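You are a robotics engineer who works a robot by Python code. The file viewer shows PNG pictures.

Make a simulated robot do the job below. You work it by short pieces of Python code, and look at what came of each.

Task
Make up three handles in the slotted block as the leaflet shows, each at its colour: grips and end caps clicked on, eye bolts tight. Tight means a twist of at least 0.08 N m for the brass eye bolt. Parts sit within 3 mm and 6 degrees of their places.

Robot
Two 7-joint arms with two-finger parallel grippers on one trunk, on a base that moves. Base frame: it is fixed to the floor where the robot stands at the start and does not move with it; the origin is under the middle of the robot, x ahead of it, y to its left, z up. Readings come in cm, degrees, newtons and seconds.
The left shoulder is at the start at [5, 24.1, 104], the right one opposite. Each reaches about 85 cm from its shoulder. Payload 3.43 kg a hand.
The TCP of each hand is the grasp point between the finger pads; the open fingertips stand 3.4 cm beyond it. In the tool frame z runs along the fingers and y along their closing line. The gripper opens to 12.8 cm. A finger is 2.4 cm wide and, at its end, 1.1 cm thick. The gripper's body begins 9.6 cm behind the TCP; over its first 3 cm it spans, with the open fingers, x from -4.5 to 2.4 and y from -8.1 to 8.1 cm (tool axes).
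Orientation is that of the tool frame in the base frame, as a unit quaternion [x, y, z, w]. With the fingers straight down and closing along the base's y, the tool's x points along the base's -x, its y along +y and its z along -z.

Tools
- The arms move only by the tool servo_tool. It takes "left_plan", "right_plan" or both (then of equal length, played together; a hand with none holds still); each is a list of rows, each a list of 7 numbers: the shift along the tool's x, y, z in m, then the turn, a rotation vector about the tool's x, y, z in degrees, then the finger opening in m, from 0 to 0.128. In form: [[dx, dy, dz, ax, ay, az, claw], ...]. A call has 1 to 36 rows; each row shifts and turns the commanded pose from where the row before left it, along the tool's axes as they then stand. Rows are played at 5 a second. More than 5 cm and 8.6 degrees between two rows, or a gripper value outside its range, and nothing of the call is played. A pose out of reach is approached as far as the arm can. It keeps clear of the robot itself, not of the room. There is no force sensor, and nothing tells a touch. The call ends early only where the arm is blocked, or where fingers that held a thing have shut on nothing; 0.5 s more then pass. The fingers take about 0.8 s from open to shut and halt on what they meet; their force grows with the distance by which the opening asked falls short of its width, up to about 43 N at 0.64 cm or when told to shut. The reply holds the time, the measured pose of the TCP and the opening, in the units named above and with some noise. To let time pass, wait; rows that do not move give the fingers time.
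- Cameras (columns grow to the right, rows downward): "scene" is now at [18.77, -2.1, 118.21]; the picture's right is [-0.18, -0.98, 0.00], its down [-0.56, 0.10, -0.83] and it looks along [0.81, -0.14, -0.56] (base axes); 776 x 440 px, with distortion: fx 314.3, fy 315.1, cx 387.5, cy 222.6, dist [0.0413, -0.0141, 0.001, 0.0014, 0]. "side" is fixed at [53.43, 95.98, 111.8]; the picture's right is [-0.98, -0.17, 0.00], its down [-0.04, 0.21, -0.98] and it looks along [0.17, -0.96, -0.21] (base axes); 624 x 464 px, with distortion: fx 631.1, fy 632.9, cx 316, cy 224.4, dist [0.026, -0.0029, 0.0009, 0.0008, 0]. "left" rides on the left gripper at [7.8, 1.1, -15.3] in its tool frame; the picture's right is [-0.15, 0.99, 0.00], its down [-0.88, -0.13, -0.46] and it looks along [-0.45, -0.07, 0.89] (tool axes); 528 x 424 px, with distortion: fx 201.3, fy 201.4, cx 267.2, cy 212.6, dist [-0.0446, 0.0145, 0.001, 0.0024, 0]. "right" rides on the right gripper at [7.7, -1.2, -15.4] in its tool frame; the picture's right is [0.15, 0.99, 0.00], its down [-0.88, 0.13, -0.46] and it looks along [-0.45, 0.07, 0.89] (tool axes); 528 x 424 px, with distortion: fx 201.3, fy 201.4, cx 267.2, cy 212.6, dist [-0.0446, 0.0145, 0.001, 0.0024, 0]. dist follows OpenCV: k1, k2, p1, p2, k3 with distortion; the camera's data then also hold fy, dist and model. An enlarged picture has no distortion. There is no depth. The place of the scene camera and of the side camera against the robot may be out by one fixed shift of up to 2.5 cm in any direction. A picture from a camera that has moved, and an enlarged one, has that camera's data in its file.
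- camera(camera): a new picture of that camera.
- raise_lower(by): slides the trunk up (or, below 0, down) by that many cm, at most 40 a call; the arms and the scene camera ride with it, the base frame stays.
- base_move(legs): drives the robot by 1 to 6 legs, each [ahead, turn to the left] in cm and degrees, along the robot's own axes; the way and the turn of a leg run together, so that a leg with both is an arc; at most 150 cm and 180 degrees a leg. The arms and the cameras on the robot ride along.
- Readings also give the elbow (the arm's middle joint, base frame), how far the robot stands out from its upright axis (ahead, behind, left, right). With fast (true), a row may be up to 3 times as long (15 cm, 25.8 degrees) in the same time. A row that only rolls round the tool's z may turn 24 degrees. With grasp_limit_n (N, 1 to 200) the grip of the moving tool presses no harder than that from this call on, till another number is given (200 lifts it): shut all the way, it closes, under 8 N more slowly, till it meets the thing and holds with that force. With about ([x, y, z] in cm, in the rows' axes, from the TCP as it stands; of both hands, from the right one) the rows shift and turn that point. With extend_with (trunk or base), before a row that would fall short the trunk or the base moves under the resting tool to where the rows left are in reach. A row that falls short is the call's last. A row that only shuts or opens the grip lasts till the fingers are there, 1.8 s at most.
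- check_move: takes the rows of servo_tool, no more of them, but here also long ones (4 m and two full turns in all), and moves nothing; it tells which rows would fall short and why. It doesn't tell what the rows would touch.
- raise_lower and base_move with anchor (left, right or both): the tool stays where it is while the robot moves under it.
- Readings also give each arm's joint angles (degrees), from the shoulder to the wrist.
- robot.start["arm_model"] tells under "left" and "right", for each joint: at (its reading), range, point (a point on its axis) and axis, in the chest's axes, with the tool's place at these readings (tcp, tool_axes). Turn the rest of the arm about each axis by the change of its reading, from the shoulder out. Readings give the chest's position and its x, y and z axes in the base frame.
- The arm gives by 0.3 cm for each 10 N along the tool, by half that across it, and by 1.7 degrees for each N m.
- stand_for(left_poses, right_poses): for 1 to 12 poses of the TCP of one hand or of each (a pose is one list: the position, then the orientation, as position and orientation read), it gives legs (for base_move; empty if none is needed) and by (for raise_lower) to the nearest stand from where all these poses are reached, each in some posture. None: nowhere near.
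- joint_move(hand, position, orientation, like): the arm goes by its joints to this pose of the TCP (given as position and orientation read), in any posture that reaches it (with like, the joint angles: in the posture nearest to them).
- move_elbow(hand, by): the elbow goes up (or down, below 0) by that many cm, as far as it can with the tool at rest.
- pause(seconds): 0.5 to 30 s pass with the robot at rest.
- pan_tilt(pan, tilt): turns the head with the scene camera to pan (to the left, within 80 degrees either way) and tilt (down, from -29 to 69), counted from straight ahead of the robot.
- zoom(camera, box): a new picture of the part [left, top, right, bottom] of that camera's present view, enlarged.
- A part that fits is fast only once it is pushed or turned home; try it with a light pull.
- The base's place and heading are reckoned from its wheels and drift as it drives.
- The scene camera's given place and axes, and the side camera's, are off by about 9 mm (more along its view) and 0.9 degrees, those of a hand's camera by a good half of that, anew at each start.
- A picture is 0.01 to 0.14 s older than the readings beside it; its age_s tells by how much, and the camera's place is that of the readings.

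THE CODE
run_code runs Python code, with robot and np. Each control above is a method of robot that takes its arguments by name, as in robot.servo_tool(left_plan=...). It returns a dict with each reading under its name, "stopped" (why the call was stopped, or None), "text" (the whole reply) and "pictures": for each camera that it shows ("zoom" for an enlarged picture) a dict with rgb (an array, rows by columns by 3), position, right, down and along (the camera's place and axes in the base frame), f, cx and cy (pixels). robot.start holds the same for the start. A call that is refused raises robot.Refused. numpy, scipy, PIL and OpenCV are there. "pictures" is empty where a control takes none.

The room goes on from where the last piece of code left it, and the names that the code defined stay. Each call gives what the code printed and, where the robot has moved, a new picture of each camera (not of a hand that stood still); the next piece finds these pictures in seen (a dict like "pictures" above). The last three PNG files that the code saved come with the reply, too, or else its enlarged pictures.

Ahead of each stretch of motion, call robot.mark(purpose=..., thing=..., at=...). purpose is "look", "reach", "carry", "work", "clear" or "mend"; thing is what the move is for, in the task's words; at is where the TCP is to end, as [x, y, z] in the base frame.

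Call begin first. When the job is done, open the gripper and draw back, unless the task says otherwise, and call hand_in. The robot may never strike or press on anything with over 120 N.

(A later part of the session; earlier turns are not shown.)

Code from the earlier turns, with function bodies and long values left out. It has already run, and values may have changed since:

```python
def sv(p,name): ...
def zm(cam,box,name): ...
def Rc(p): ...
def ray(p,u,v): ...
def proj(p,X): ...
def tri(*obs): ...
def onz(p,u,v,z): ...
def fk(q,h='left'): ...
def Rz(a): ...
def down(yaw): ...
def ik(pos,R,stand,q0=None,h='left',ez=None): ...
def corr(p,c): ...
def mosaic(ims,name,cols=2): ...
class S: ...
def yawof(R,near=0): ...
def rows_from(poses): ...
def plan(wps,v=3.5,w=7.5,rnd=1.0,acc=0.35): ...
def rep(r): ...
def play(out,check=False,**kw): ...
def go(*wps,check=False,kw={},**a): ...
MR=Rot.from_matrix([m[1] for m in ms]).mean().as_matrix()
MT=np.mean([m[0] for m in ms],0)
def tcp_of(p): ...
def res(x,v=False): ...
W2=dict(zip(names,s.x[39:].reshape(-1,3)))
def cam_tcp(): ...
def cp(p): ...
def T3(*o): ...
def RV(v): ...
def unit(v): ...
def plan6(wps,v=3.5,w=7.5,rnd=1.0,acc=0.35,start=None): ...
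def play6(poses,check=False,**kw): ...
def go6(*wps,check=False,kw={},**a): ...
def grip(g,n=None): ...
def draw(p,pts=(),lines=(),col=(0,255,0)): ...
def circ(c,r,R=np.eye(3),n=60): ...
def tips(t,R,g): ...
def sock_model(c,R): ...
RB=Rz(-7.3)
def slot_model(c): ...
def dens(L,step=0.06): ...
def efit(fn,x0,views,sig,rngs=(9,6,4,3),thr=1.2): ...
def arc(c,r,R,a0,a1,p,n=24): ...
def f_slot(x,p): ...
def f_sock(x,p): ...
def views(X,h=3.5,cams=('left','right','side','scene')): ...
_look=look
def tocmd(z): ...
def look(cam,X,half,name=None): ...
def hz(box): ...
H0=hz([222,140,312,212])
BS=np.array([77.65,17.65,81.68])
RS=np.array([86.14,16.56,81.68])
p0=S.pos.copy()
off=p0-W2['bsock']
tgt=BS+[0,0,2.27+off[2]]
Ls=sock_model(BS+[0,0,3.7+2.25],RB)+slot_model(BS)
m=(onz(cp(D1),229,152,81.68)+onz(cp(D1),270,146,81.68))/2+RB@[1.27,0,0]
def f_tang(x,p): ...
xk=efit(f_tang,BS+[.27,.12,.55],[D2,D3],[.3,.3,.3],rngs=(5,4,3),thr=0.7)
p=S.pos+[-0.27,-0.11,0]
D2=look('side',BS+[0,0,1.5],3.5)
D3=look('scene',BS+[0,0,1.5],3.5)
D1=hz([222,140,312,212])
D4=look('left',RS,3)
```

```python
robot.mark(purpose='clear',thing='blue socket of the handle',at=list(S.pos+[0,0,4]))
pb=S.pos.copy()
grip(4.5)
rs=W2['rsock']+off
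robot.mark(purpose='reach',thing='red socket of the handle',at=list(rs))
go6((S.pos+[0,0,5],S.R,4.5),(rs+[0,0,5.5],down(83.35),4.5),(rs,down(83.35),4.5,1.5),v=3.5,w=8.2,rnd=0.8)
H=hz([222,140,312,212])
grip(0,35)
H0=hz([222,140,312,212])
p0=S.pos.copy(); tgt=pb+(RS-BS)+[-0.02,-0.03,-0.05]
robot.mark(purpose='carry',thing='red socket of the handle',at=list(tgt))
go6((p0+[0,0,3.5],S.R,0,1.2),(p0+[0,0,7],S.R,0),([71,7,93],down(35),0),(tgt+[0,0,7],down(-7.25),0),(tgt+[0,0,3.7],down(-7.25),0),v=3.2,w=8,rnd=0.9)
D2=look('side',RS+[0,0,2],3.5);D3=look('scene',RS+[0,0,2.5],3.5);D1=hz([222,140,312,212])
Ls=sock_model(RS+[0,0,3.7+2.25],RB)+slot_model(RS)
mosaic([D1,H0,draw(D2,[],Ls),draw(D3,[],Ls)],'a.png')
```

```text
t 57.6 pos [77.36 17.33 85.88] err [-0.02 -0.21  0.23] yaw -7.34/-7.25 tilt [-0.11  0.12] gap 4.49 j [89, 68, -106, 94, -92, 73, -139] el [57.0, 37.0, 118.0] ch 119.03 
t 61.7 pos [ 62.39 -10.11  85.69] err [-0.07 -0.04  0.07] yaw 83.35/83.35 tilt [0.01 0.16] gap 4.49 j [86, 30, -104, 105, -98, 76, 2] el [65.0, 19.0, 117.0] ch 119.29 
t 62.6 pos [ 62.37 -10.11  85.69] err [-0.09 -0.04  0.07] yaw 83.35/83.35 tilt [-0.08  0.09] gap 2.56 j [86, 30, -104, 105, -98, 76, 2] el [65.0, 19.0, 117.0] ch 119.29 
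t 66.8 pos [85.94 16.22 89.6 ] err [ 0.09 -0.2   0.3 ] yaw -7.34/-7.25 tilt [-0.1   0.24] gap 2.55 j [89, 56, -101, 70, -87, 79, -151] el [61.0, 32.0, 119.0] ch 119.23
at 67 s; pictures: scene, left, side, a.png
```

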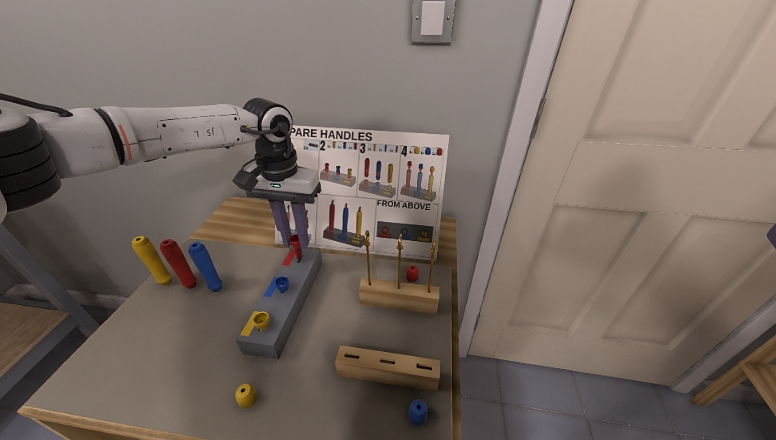

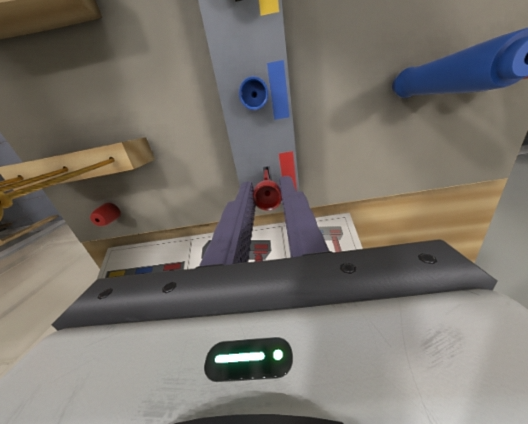

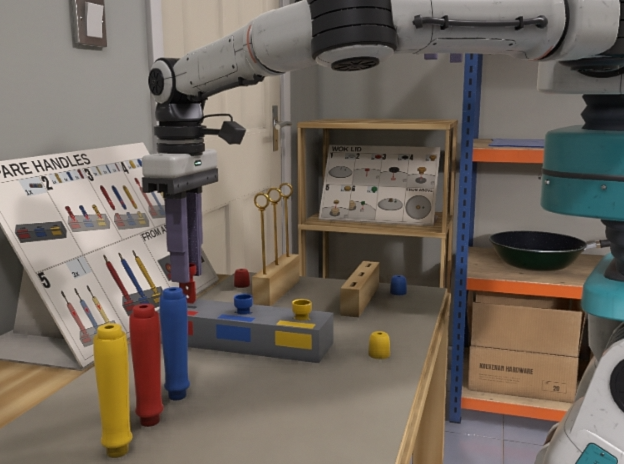

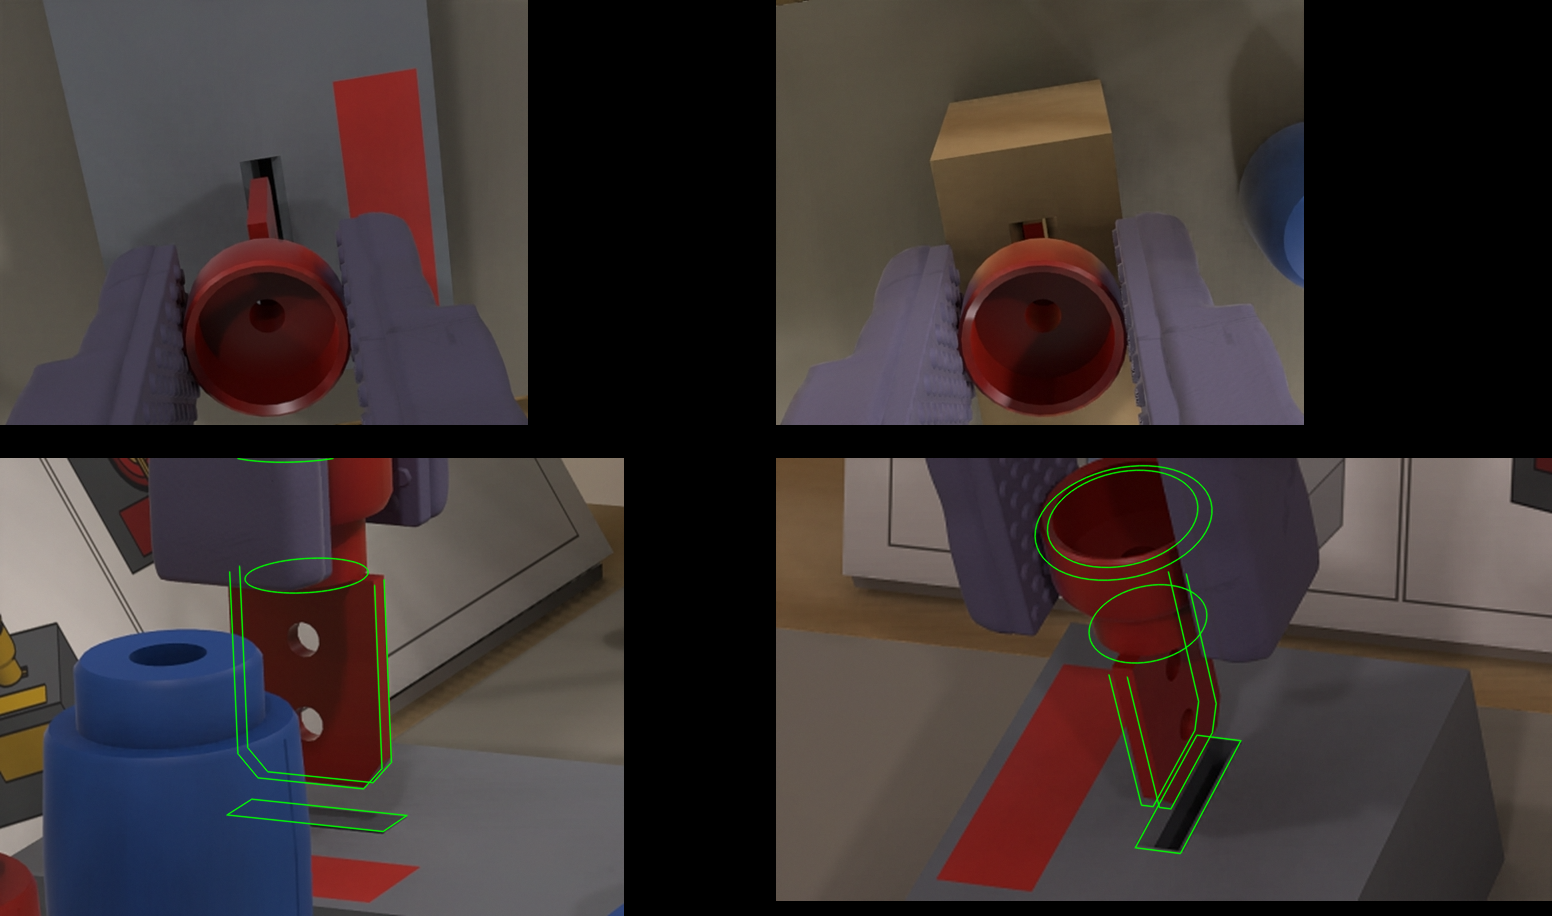

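```python
p=S.pos+[0,0.06,0]
go6((p+[0,0,-0.25],S.R,0,0.35),(p+[0,0,-1.3],S.R,0,0.45),(p+[0,0,-3.75],S.R,0),v=0.9,rnd=0.06)
D1=hz([222,140,312,212]); pr_=S.pos.copy()
assert S.m[2]-S.pos[2]<0.6
robot.mark(purpose='clear',thing='red socket of the handle',at=list(S.pos+[0,0,9]))
grip(5.0)
def f_gtop(x,p):
    c=np.array(x[:3]); I=np.eye(3)
    return [circ(c,x[3],I,24),arc(c-[0,0,.06],x[4],I,100,260,p)]
GP={}; ims=[]
for n in ('bgrip','rgrip','ygrip'):
    V=views(W2[n]-[0,0,1],2.5,('side','scene')); x=efit(f_gtop,[*W2[n],.42,1.05],V,[.3,.3,.3,.05,.05],rngs=(6,4,3)); print(n,x); GP[n]=x[:3]
    ims+=[draw(p,[],f_gtop(x,p)) for p in V]
mosaic(ims[:2]+[D1,ims[5]],'b.png')
g=GP['bgrip']+[-0.27,-0.15,-2.7]
robot.mark(purpose='reach',thing='blue grip',at=list(g))
go6((S.pos+[0,0,8],S.R,5.0),(g+[1,-4,8.8],down(65),5.0),(g+[0,0,8.5],down(83.1),5.0),(g+[0,0,6.3],down(83.1),5.0),v=3.5,w=8.2,rnd=0.7)
V=views(GP['bgrip']+[0,0,.5],3.5,('left','scene','side'))+[look('scene',BS,7)]
Ls=[circ(GP['bgrip'],.42)]+tips(S.pos,S.R,S.mgap)
mosaic([draw(p,[],Ls) for p in V],'a.png')
```

```text
t 68.7 pos [85.89 16.28 85.74] err [ 0.04 -0.2   0.19] yaw -7.34/-7.25 tilt [-0.21  0.36] gap 2.55 j [85, 55, -101, 68, -87, 75, -152] el [61.0, 31.0, 117.0] ch 119.23 
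t 69.4 pos [85.88 16.3  85.74] err [ 0.03 -0.18  0.19] yaw -7.45/-7.25 tilt [-0.13 -0.22] gap 4.97 j [85, 55, -101, 68, -87, 75, -152] el [61.0, 31.0, 117.0] ch 119.23 
  fit n 89 med 0.53 inl 0.87 bgrip [80.859 34.373 90.013  0.448  1.057]
  fit n 87 med 0.62 inl 0.71 rgrip [81.545 40.348 90.003  0.447  1.057]
  fit n 55 med 0.31 inl 0.62 ygrip [82.223 46.474 90.051  0.449  1.065]
t 73.3 pos [80.66 34.1  93.59] err [ 0.07 -0.12 -0.02] yaw 82.94/83.10 tilt [ 0.24 -0.1 ] gap 4.97 j [94, 82, -98, 79, -89, 85, -78] el [52.0, 42.0, 120.0] ch 119.29
at 73 s; pictures: scene, left, side, b.png, a.png
```

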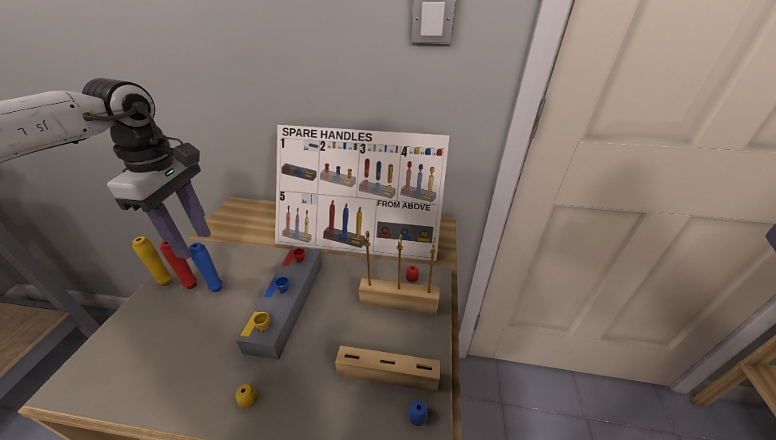

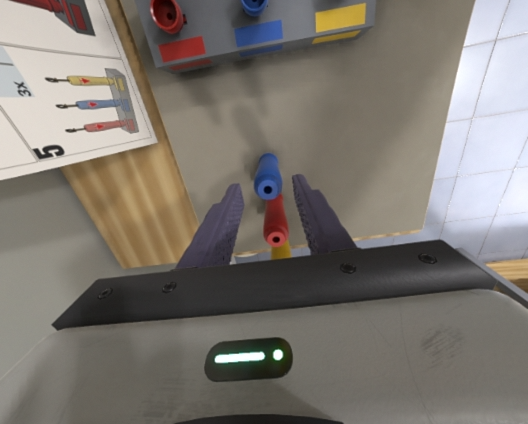

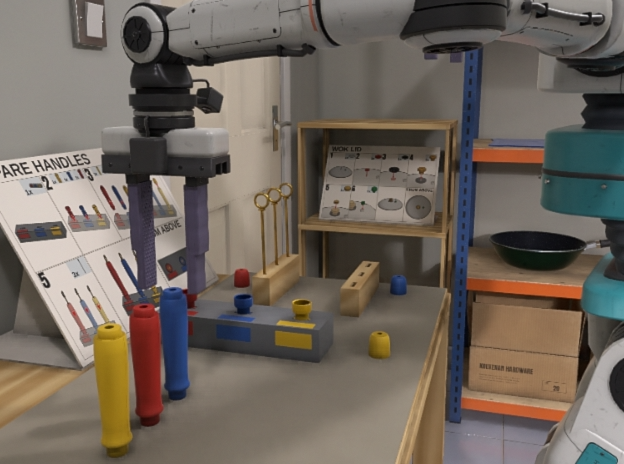

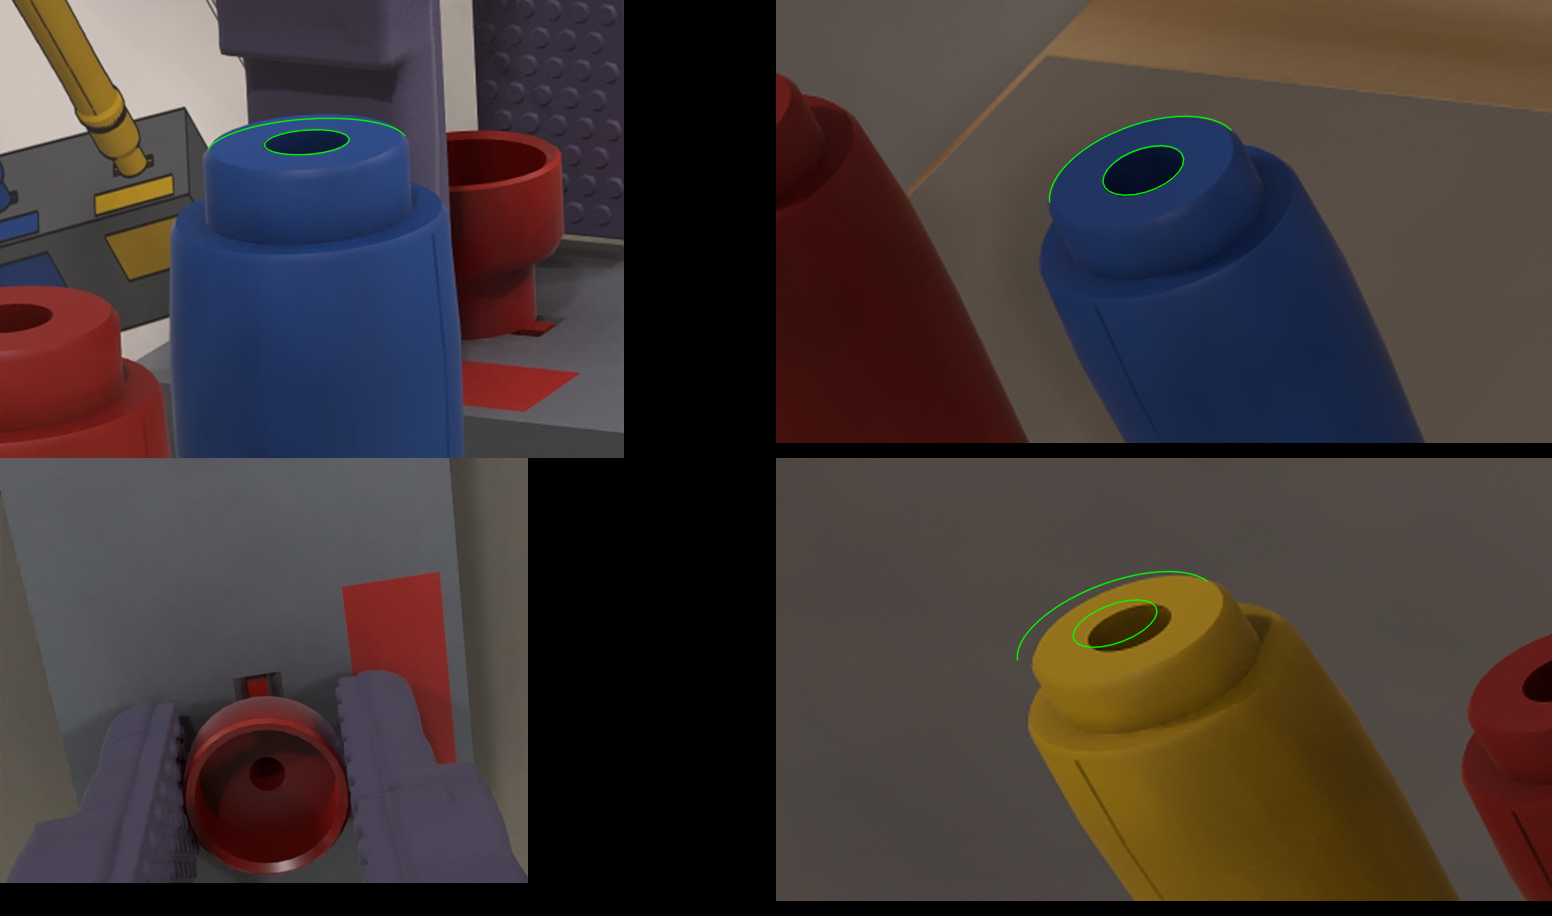

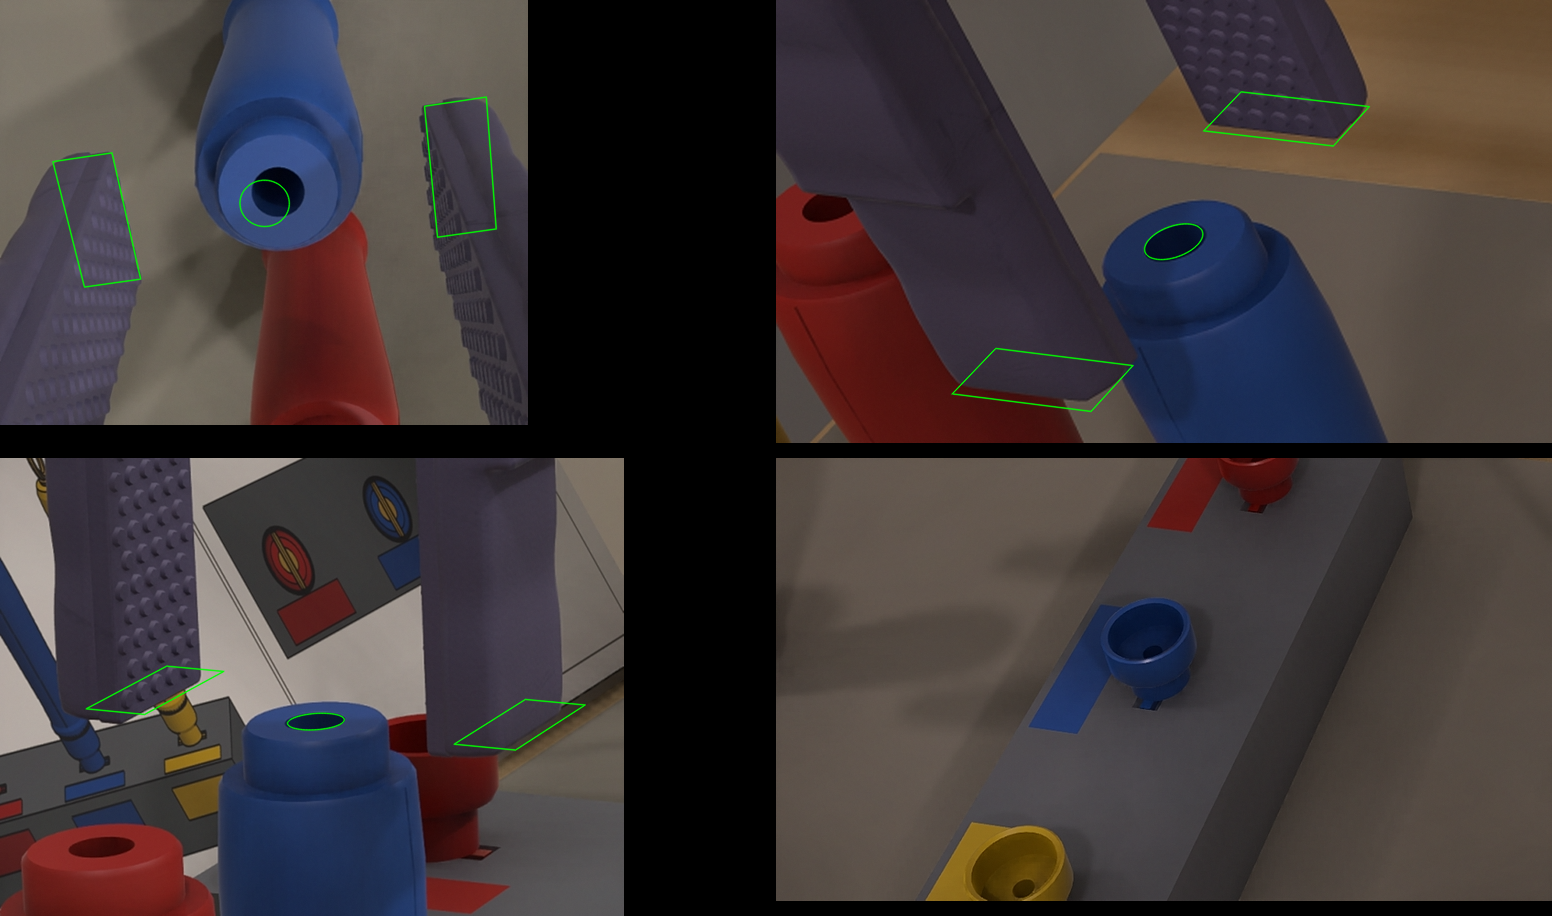

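```python
def f_hole(r,z):
    return lambda x,p:[circ([x[0],x[1],z],x[2],np.eye(3),24)]
X=onz(cp(V[0]),278,192,90.01); x=efit(f_hole(.45,90.01),[X[0],X[1],.45],[V[0]],[.2,.2,.05],rngs=(4,3)); print(x,x[:2]-S.pos[:2],x[:2]-GP['bgrip'][:2])
goff=np.r_[x[:2]-W2['bgrip'][:2],0]
g=np.array([x[0],x[1],87.3])
go6((g+[0,0,4.5],S.R,5.0),(g,S.R,4.6),v=2,rnd=0.3)
HB=[212,120,332,216]
H0=hz(HB)
grip(0,200)
H1=hz(HB)
tgt=np.array([pb[0],pb[1],87.3+5.7])
robot.mark(purpose='carry',thing='blue grip',at=list(tgt))
go6((g+[0,0,3],S.R,0,1.5),(g+[-0.5,-3,8.5],down(70),0),(tgt+[0,0,3.2],down(-7.25),0),(tgt+[0,0,1.5],down(-7.25),0),v=3,w=8,rnd=0.7)
H2=hz(HB)
V=views(BS+[0,0,2.8],2.5,('left','scene','side'))
mosaic([H0,H1,H2],'b.png')
mosaic(V+[look('side',BS+[0,0,8],9)],'a.png')
```

```text
fit n 24 med 0.04 inl 1.00 [80.583 34.241  0.45 ] [-0.006  0.017] [-0.276 -0.133]
t 74.9 pos [80.73 34.09 87.32] err [ 0.15 -0.15  0.02] yaw 82.94/83.10 tilt [ 0.24 -0.1 ] gap 4.67 j [86, 80, -101, 76, -87, 75, -78] el [52.0, 42.0, 118.0] ch 119.29 
t 75.8 pos [80.73 34.09 87.31] err [ 0.15 -0.15  0.01] yaw 82.94/83.10 tilt [ 0.24 -0.1 ] gap 2.9 j [86, 80, -101, 76, -87, 75, -78] el [52.0, 42.0, 118.0] ch 119.29 
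t 79.6 pos [77.46 17.52 94.49] err [ 0.08 -0.02 -0.01] yaw -7.57/-7.25 tilt [-0.13 -0.22] gap 2.9 j [97, 71, -100, 97, -88, 86, -139] el [56.0, 39.0, 120.0] ch 119.29
at 80 s; pictures: scene, left, side, b.png, a.png
```

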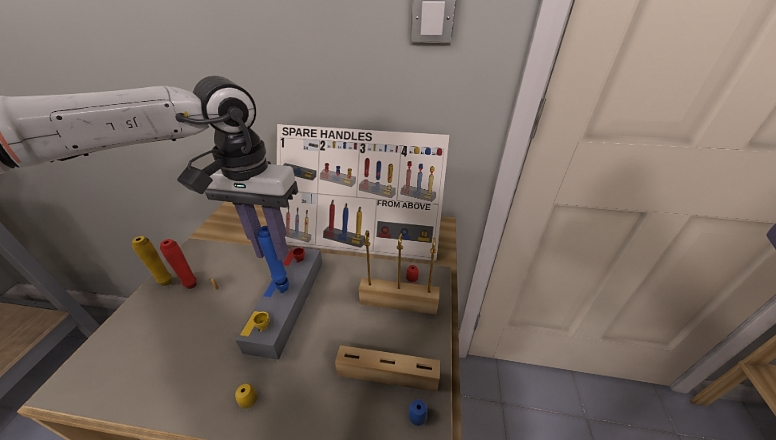

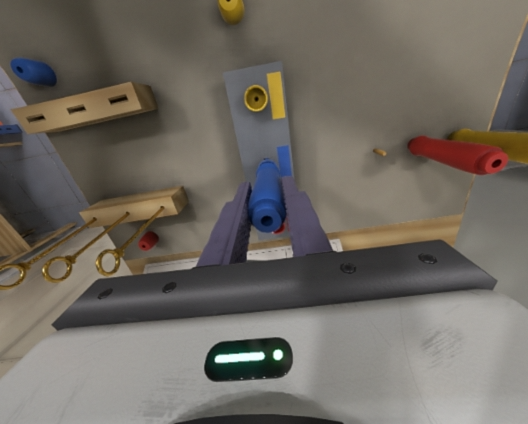

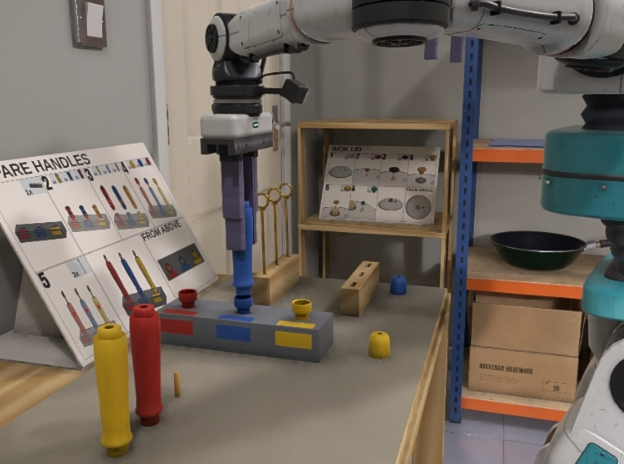

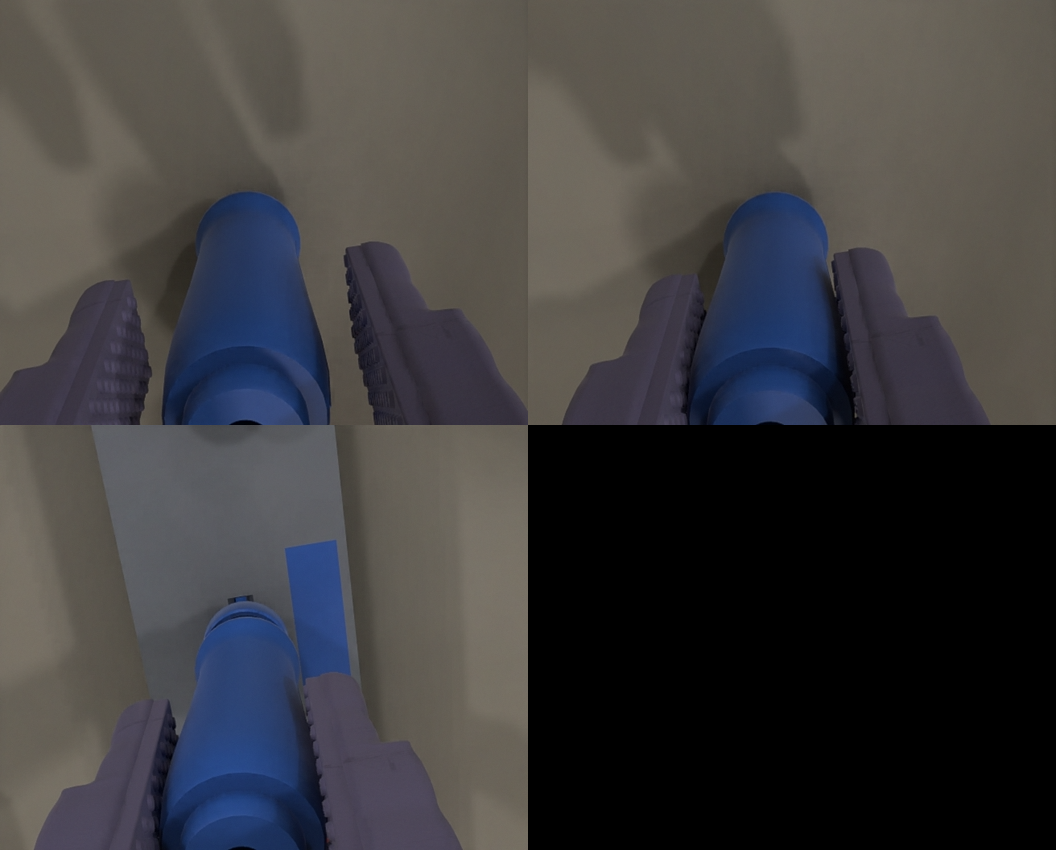

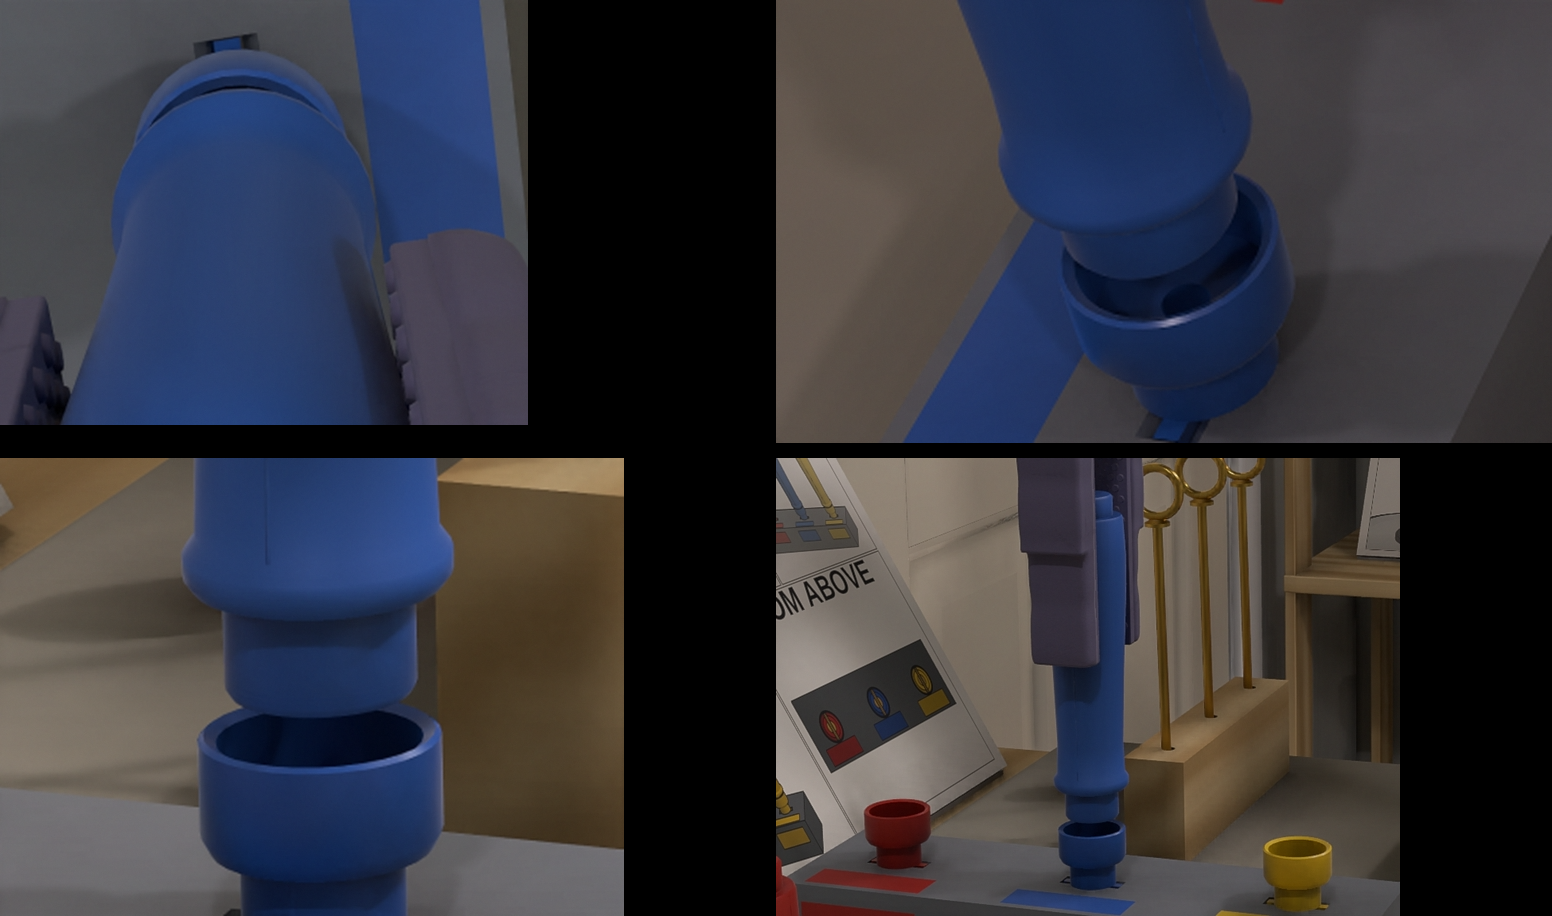

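```python
I3=np.eye(3)
def sil(c,r,z0,z1,p,sides=(-1,1)):
    d=cp(p)['position'][:2]-np.array(c[:2]); D=np.linalg.norm(d); b=np.arctan2(d[1],d[0]); a=np.arccos(r/D)
    return [[[c[0]+r*np.cos(b+s*a),c[1]+r*np.sin(b+s*a),c[2]+z] for z in(z0,z1)] for s in sides]
def f_cup(x,p):
    c=np.array(x[:3])
    if p['cam']=='left': return [arc(c,1.135,I3,-55,55,p),arc(c-[0,0,1.0],1.325,I3,-60,60,p)]
    return [arc(c,1.135,I3,-80,80,p)]+sil(c,1.325,-.2,-.9,p)
def f_spig(x,p):
    c=np.array(x[:3])
    if p['cam']=='left': return [arc(c+[0,0,1.42],1.48,I3,-100,100,p)]
    return [arc(c,.97,I3,-35,35,p)]+sil(c,1.05,.3,.9 if p['cam']=='side' else .7,p)+sil(c,1.48,1.38,1.46,p)
def align_grip(SL,V,gap=.55,name='a.png'):
    c=efit(f_cup,SL+[0,0,2.25],V[1:],[.3]*3,rngs=(9,6,4,3),thr=.7); print('cup',c-SL)
    s=efit(f_spig,c+[0,0,gap],V[1:],[.3]*3,rngs=(12,8,5,3),thr=.7); print('spigot-cup',s-c)
    ch=efit(f_cup,[*S.pos[:2],c[2]],V[:1],[.3,.3,1e-3],rngs=(8,5,3),thr=.7); sh=efit(f_spig,[*S.pos[:2],s[2]],V[:1],[.3,.3,1e-3],rngs=(8,5,3),thr=.7); print('hand: spigot-cup',sh-ch,'spigot-tcp',sh-S.pos)
    mosaic([draw(V[0],[],f_cup(ch,V[0])+f_spig(sh,V[0]))]+[draw(p,[],f_cup(c,p)+f_spig(s,p)) for p in V[1:]],name)
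    return s-c,sh-ch
d1,d2=align_grip(BS,V)
```

```text
fit n 143 med 0.54 inl 0.73 cup [-0.073  0.017  2.255]
  fit n 234 med 0.65 inl 0.60 spigot-cup [-0.039  0.076  0.548]
  fit n 40 med 0.25 inl 0.78   fit n 23 med 0.44 inl 0.91 hand: spigot-cup [-0.057  0.047  0.548] spigot-tcp [ -0.042   0.07  -10.017]
at 80 s; pictures: a.png
```

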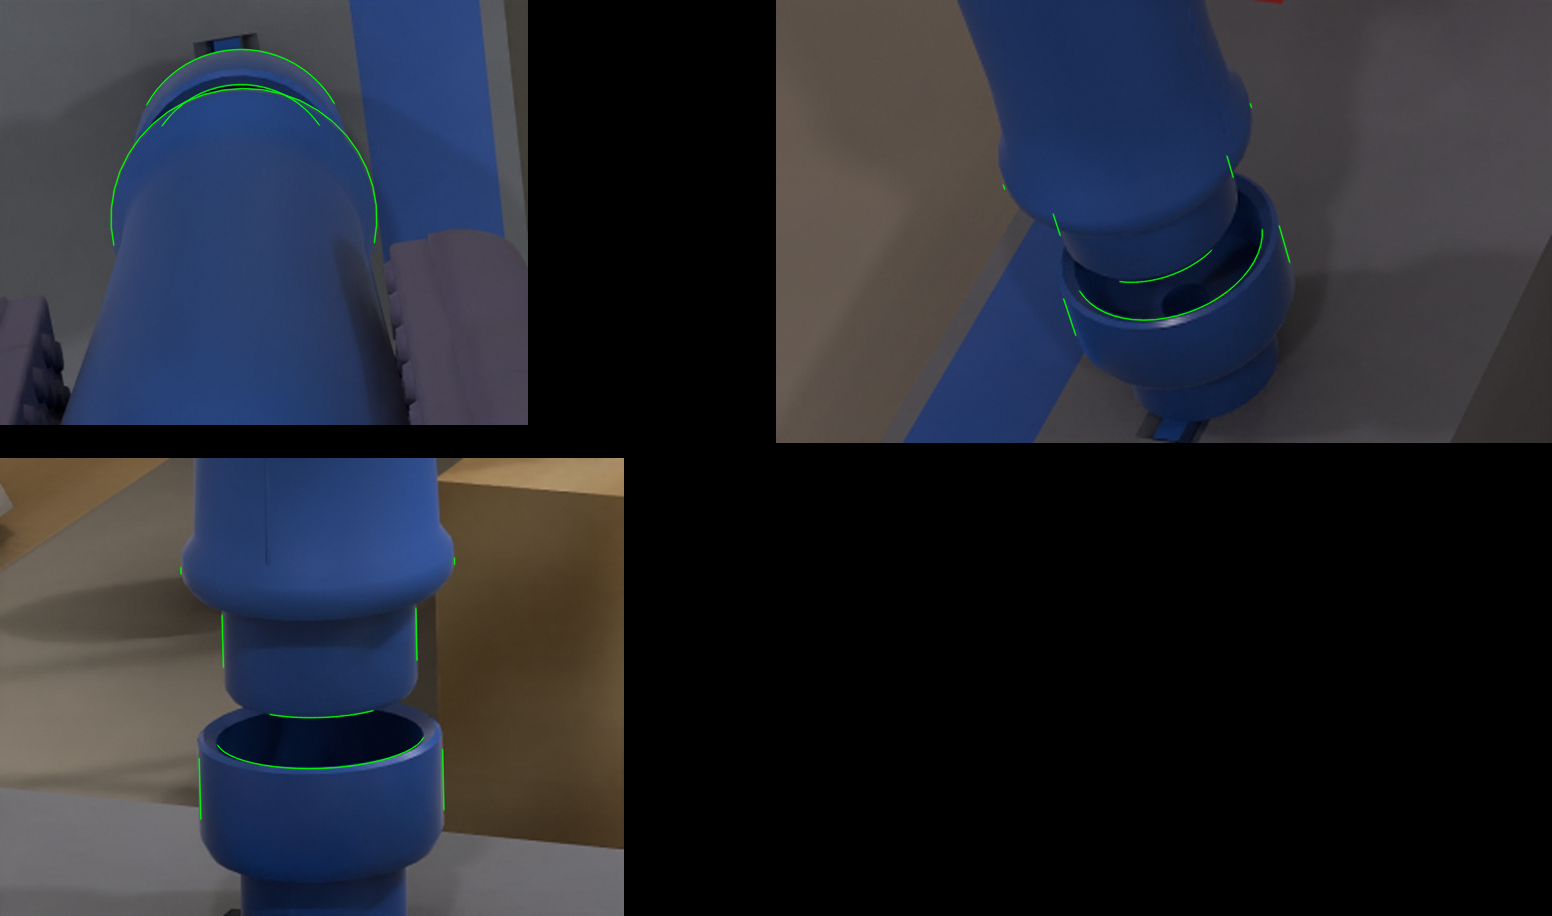

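```python
p=S.pos+[0.02,-0.04,0]; zg0=p[2]-0.55
robot.mark(purpose='work',thing='blue grip',at=[p[0],p[1],zg0-1.2])
go6((p+[0,0,-0.3],S.R,0),([p[0],p[1],zg0-1.25],S.R,0),v=0.45,rnd=0.05)
K1=look('side',BS+[0,0,2.8],2.5); K1b=look('side',BS+[0,0,11],4.5)
go6(([p[0],p[1],zg0-2.0],S.R,0),v=0.3)
K2=look('side',BS+[0,0,2.8],2.5); K2b=look('side',BS+[0,0,11],4.5)
mosaic([K1,K2,K1b,K2b],'a.png')
```

```text
t 81.1 pos [77.41 17.36 93.1 ] err [ 0.01 -0.14  0.4 ] yaw -7.45/-7.25 tilt [ 0.11 -0.12] gap 2.9 j [95, 71, -101, 97, -89, 84, -139] el [56.0, 38.0, 120.0] ch 119.31 
t 82.3 pos [77.39 17.32 93.1 ] err [-0.01 -0.18  1.15] yaw -7.34/-7.25 tilt [0.12 0.11] gap 2.9 j [95, 71, -101, 97, -89, 84, -139] el [56.0, 38.0, 120.0] ch 119.36
at 82 s; pictures: scene, left, side, a.png
```

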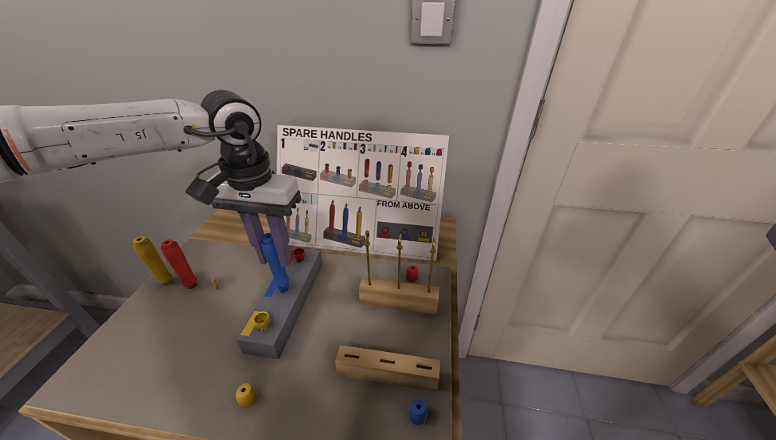

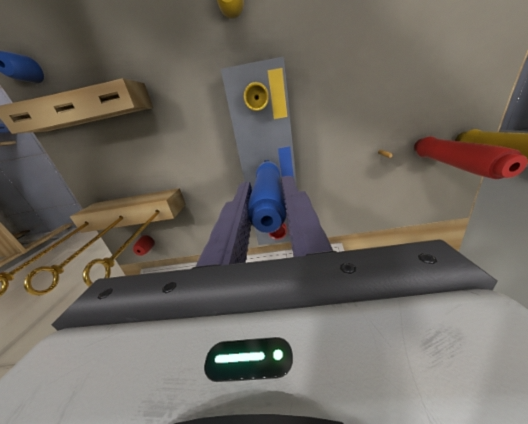

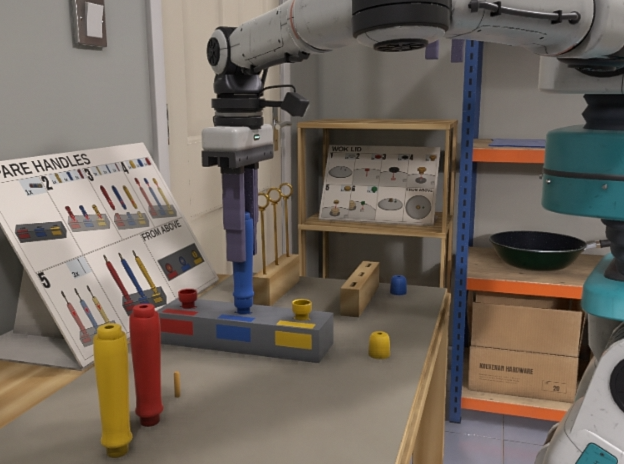

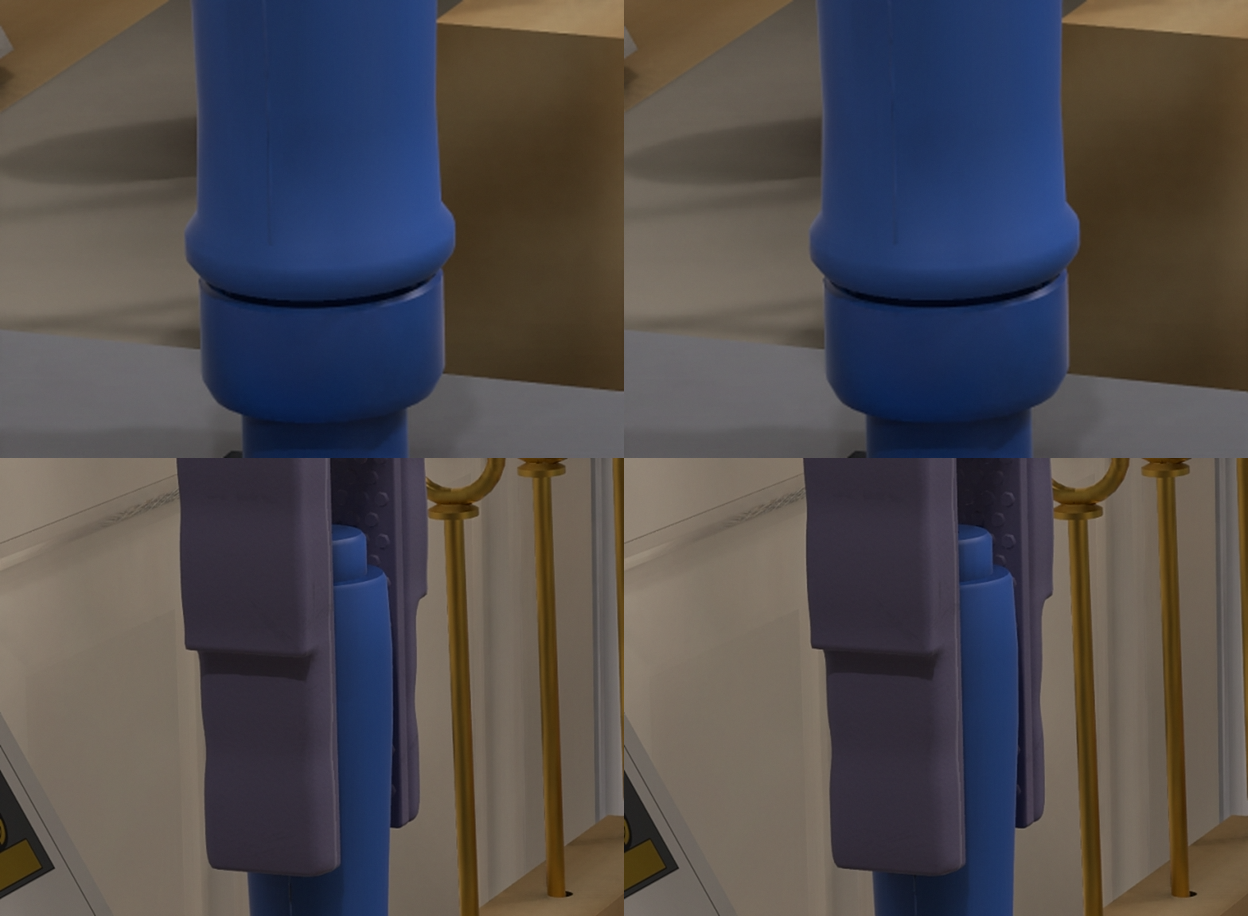

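```python
zh=zg0-0.94
go6(([p[0],p[1],zh+0.4],S.R,0),v=0.6)
K3=look('side',BS+[0,0,2.3],2.5); K4=look('scene',BS+[0,0,2.3],2.5)
mosaic([K3,K4],'a.png')
```

```text
t 83.6 pos [77.43 17.33 93.54] err [ 0.03 -0.17  0.13] yaw -7.45/-7.25 tilt [0. 0.] gap 2.9 j [95, 71, -100, 97, -89, 84, -139] el [56.0, 39.0, 120.0] ch 119.1
at 84 s; pictures: scene, left, side, a.png
```

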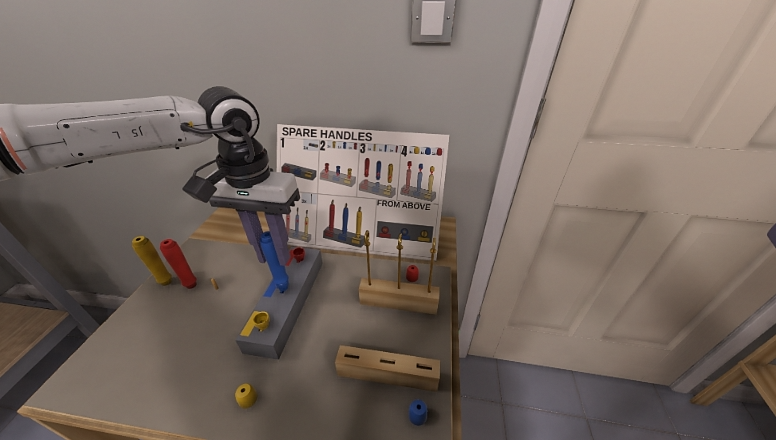

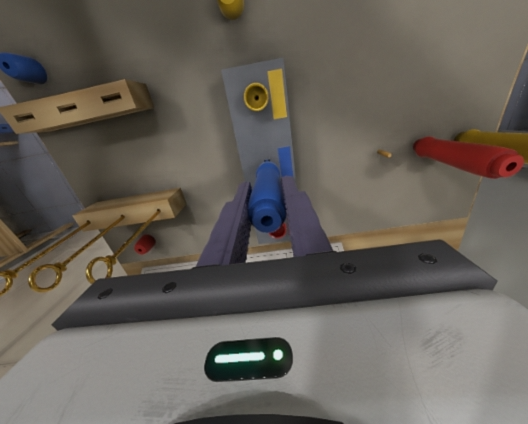

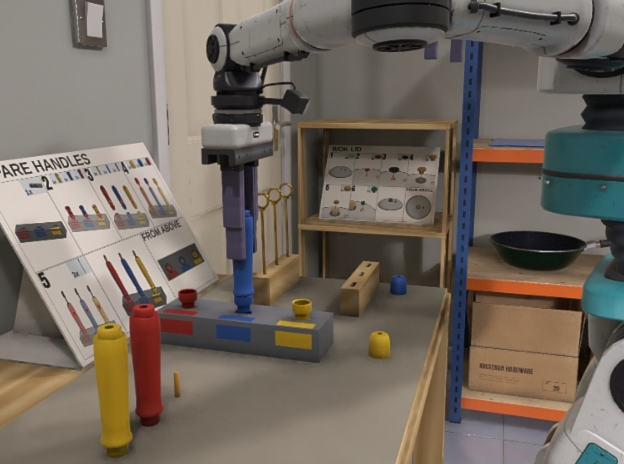

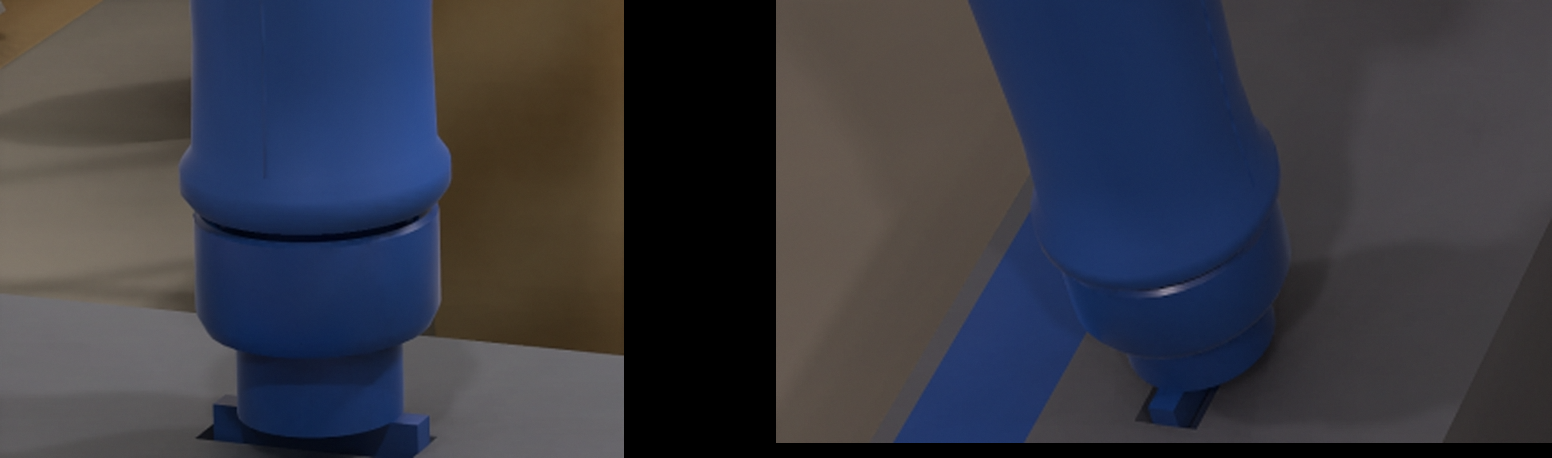

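```python
def fetch_grip(col,n,xy,SL,via=None):
    g=W2[n]+goff; g[2]=87.3
    robot.mark(purpose='reach',thing=col+' grip',at=list(g))
    up=np.r_[S.pos[:2],101.2]
    go6((up,S.R,5.0),((up*2+g)/3*[1,1,0]+[0,0,100.5],down(23),5.0),(g+[0,0,9.5],down(83.1),5.0),(g+[0,0,6.3],down(83.1),5.0),v=3.5,w=8.2,rnd=0.7)
    v=look('left',np.r_[g[:2],90.3],3.5)
    x=efit(f_hole(.45,90.01),[g[0],g[1],.45],[v],[.3,.3,.02],rngs=(14,8,4,3),thr=4); print(x,x[:2]-g[:2])
    assert np.linalg.norm(x[:2]-g[:2])<0.3 and abs(x[2]-.45)<0.02
    g[:2]=x[:2]
    go6((g+[0,0,4.5],S.R,5.0),(g,S.R,4.6),v=2,rnd=0.3)
    grip(0); assert 2.7<S.mgap<3.1
    tgt=np.array([xy[0],xy[1],93.0])
    robot.mark(purpose='carry',thing=col+' grip',at=list(tgt))
    d=unit((tgt-g)*[1,1,0])
    go6((g+[0,0,4.8],S.R,0,1.8),(g+d*3+[0,0,8.7],down(73),0),(tgt+[0,0,3.2],down(-7.25),0),(tgt+[0,0,1.5],down(-7.25),0),v=3,w=8,rnd=0.6)
    return views(SL+[0,0,2.8],2.5,('left','scene','side'))
go6(([p[0],p[1],zh-0.1],S.R,0),v=0.5)
robot.mark(purpose='clear',thing='blue grip',at=[p[0],p[1],101.2])
grip(5.0)
PB=p.copy()
V=fetch_grip('red','rgrip',pr_[:2]+[0.04,-0.04],RS)
d1,d2=align_grip(RS,V)
```

```text
t 84.4 pos [77.52 17.39 92.99] err [ 0.12 -0.11  0.08] yaw -7.45/-7.25 tilt [0. 0.] gap 2.9 j [95, 71, -100, 97, -89, 84, -139] el [56.0, 39.0, 120.0] ch 119.1 
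t 85.1 pos [77.42 17.42 92.96] err [ 0.02 -0.08  0.05] yaw -7.34/-7.25 tilt [0. 0.] gap 5.0 j [95, 71, -100, 97, -89, 84, -139] el [56.0, 38.0, 120.0] ch 119.1 
t 88.9 pos [81.43 40.11 93.73] err [ 0.09 -0.16  0.13] yaw 82.87/83.10 tilt [-0.16  0.01] gap 5.0 j [94, 82, -99, 67, -87, 86, -89] el [51.0, 42.0, 119.0] ch 119.38 
  fit n 24 med 0.01 inl 1.00 [81.243 40.191  0.448] [-0.093 -0.083]
t 90.4 pos [81.36 40.13 87.36] err [ 0.12 -0.06  0.06] yaw 82.87/83.10 tilt [-0.08  0.09] gap 4.72 j [86, 80, -102, 66, -84, 75, -90] el [52.0, 42.0, 118.0] ch 119.38 
t 91.4 pos [81.35 40.12 87.38] err [ 0.11 -0.07  0.08] yaw 82.87/83.10 tilt [0. 0.] gap 2.91 j [86, 80, -102, 66, -84, 75, -90] el [52.0, 42.0, 118.0] ch 119.38 
t 95.3 pos [85.96 16.17 94.56] err [ 0.07 -0.27  0.06] yaw -7.22/-7.25 tilt [-0.01 -0.11] gap 2.91 j [95, 57, -101, 72, -85, 85, -151] el [61.0, 32.0, 121.0] ch 119.33 
  fit n 136 med 0.35 inl 0.90 cup [-0.014 -0.028  2.234]
  fit n 219 med 0.64 inl 0.68 spigot-cup [-0.012 -0.106  0.504]
  fit n 34 med 0.82 inl 0.56   fit n 24 med 0.28 inl 0.92 hand: spigot-cup [-0.08   0.067  0.504] spigot-tcp [ -0.07   -0.026 -10.083]
at 95 s; pictures: scene, left, side, a.png
```

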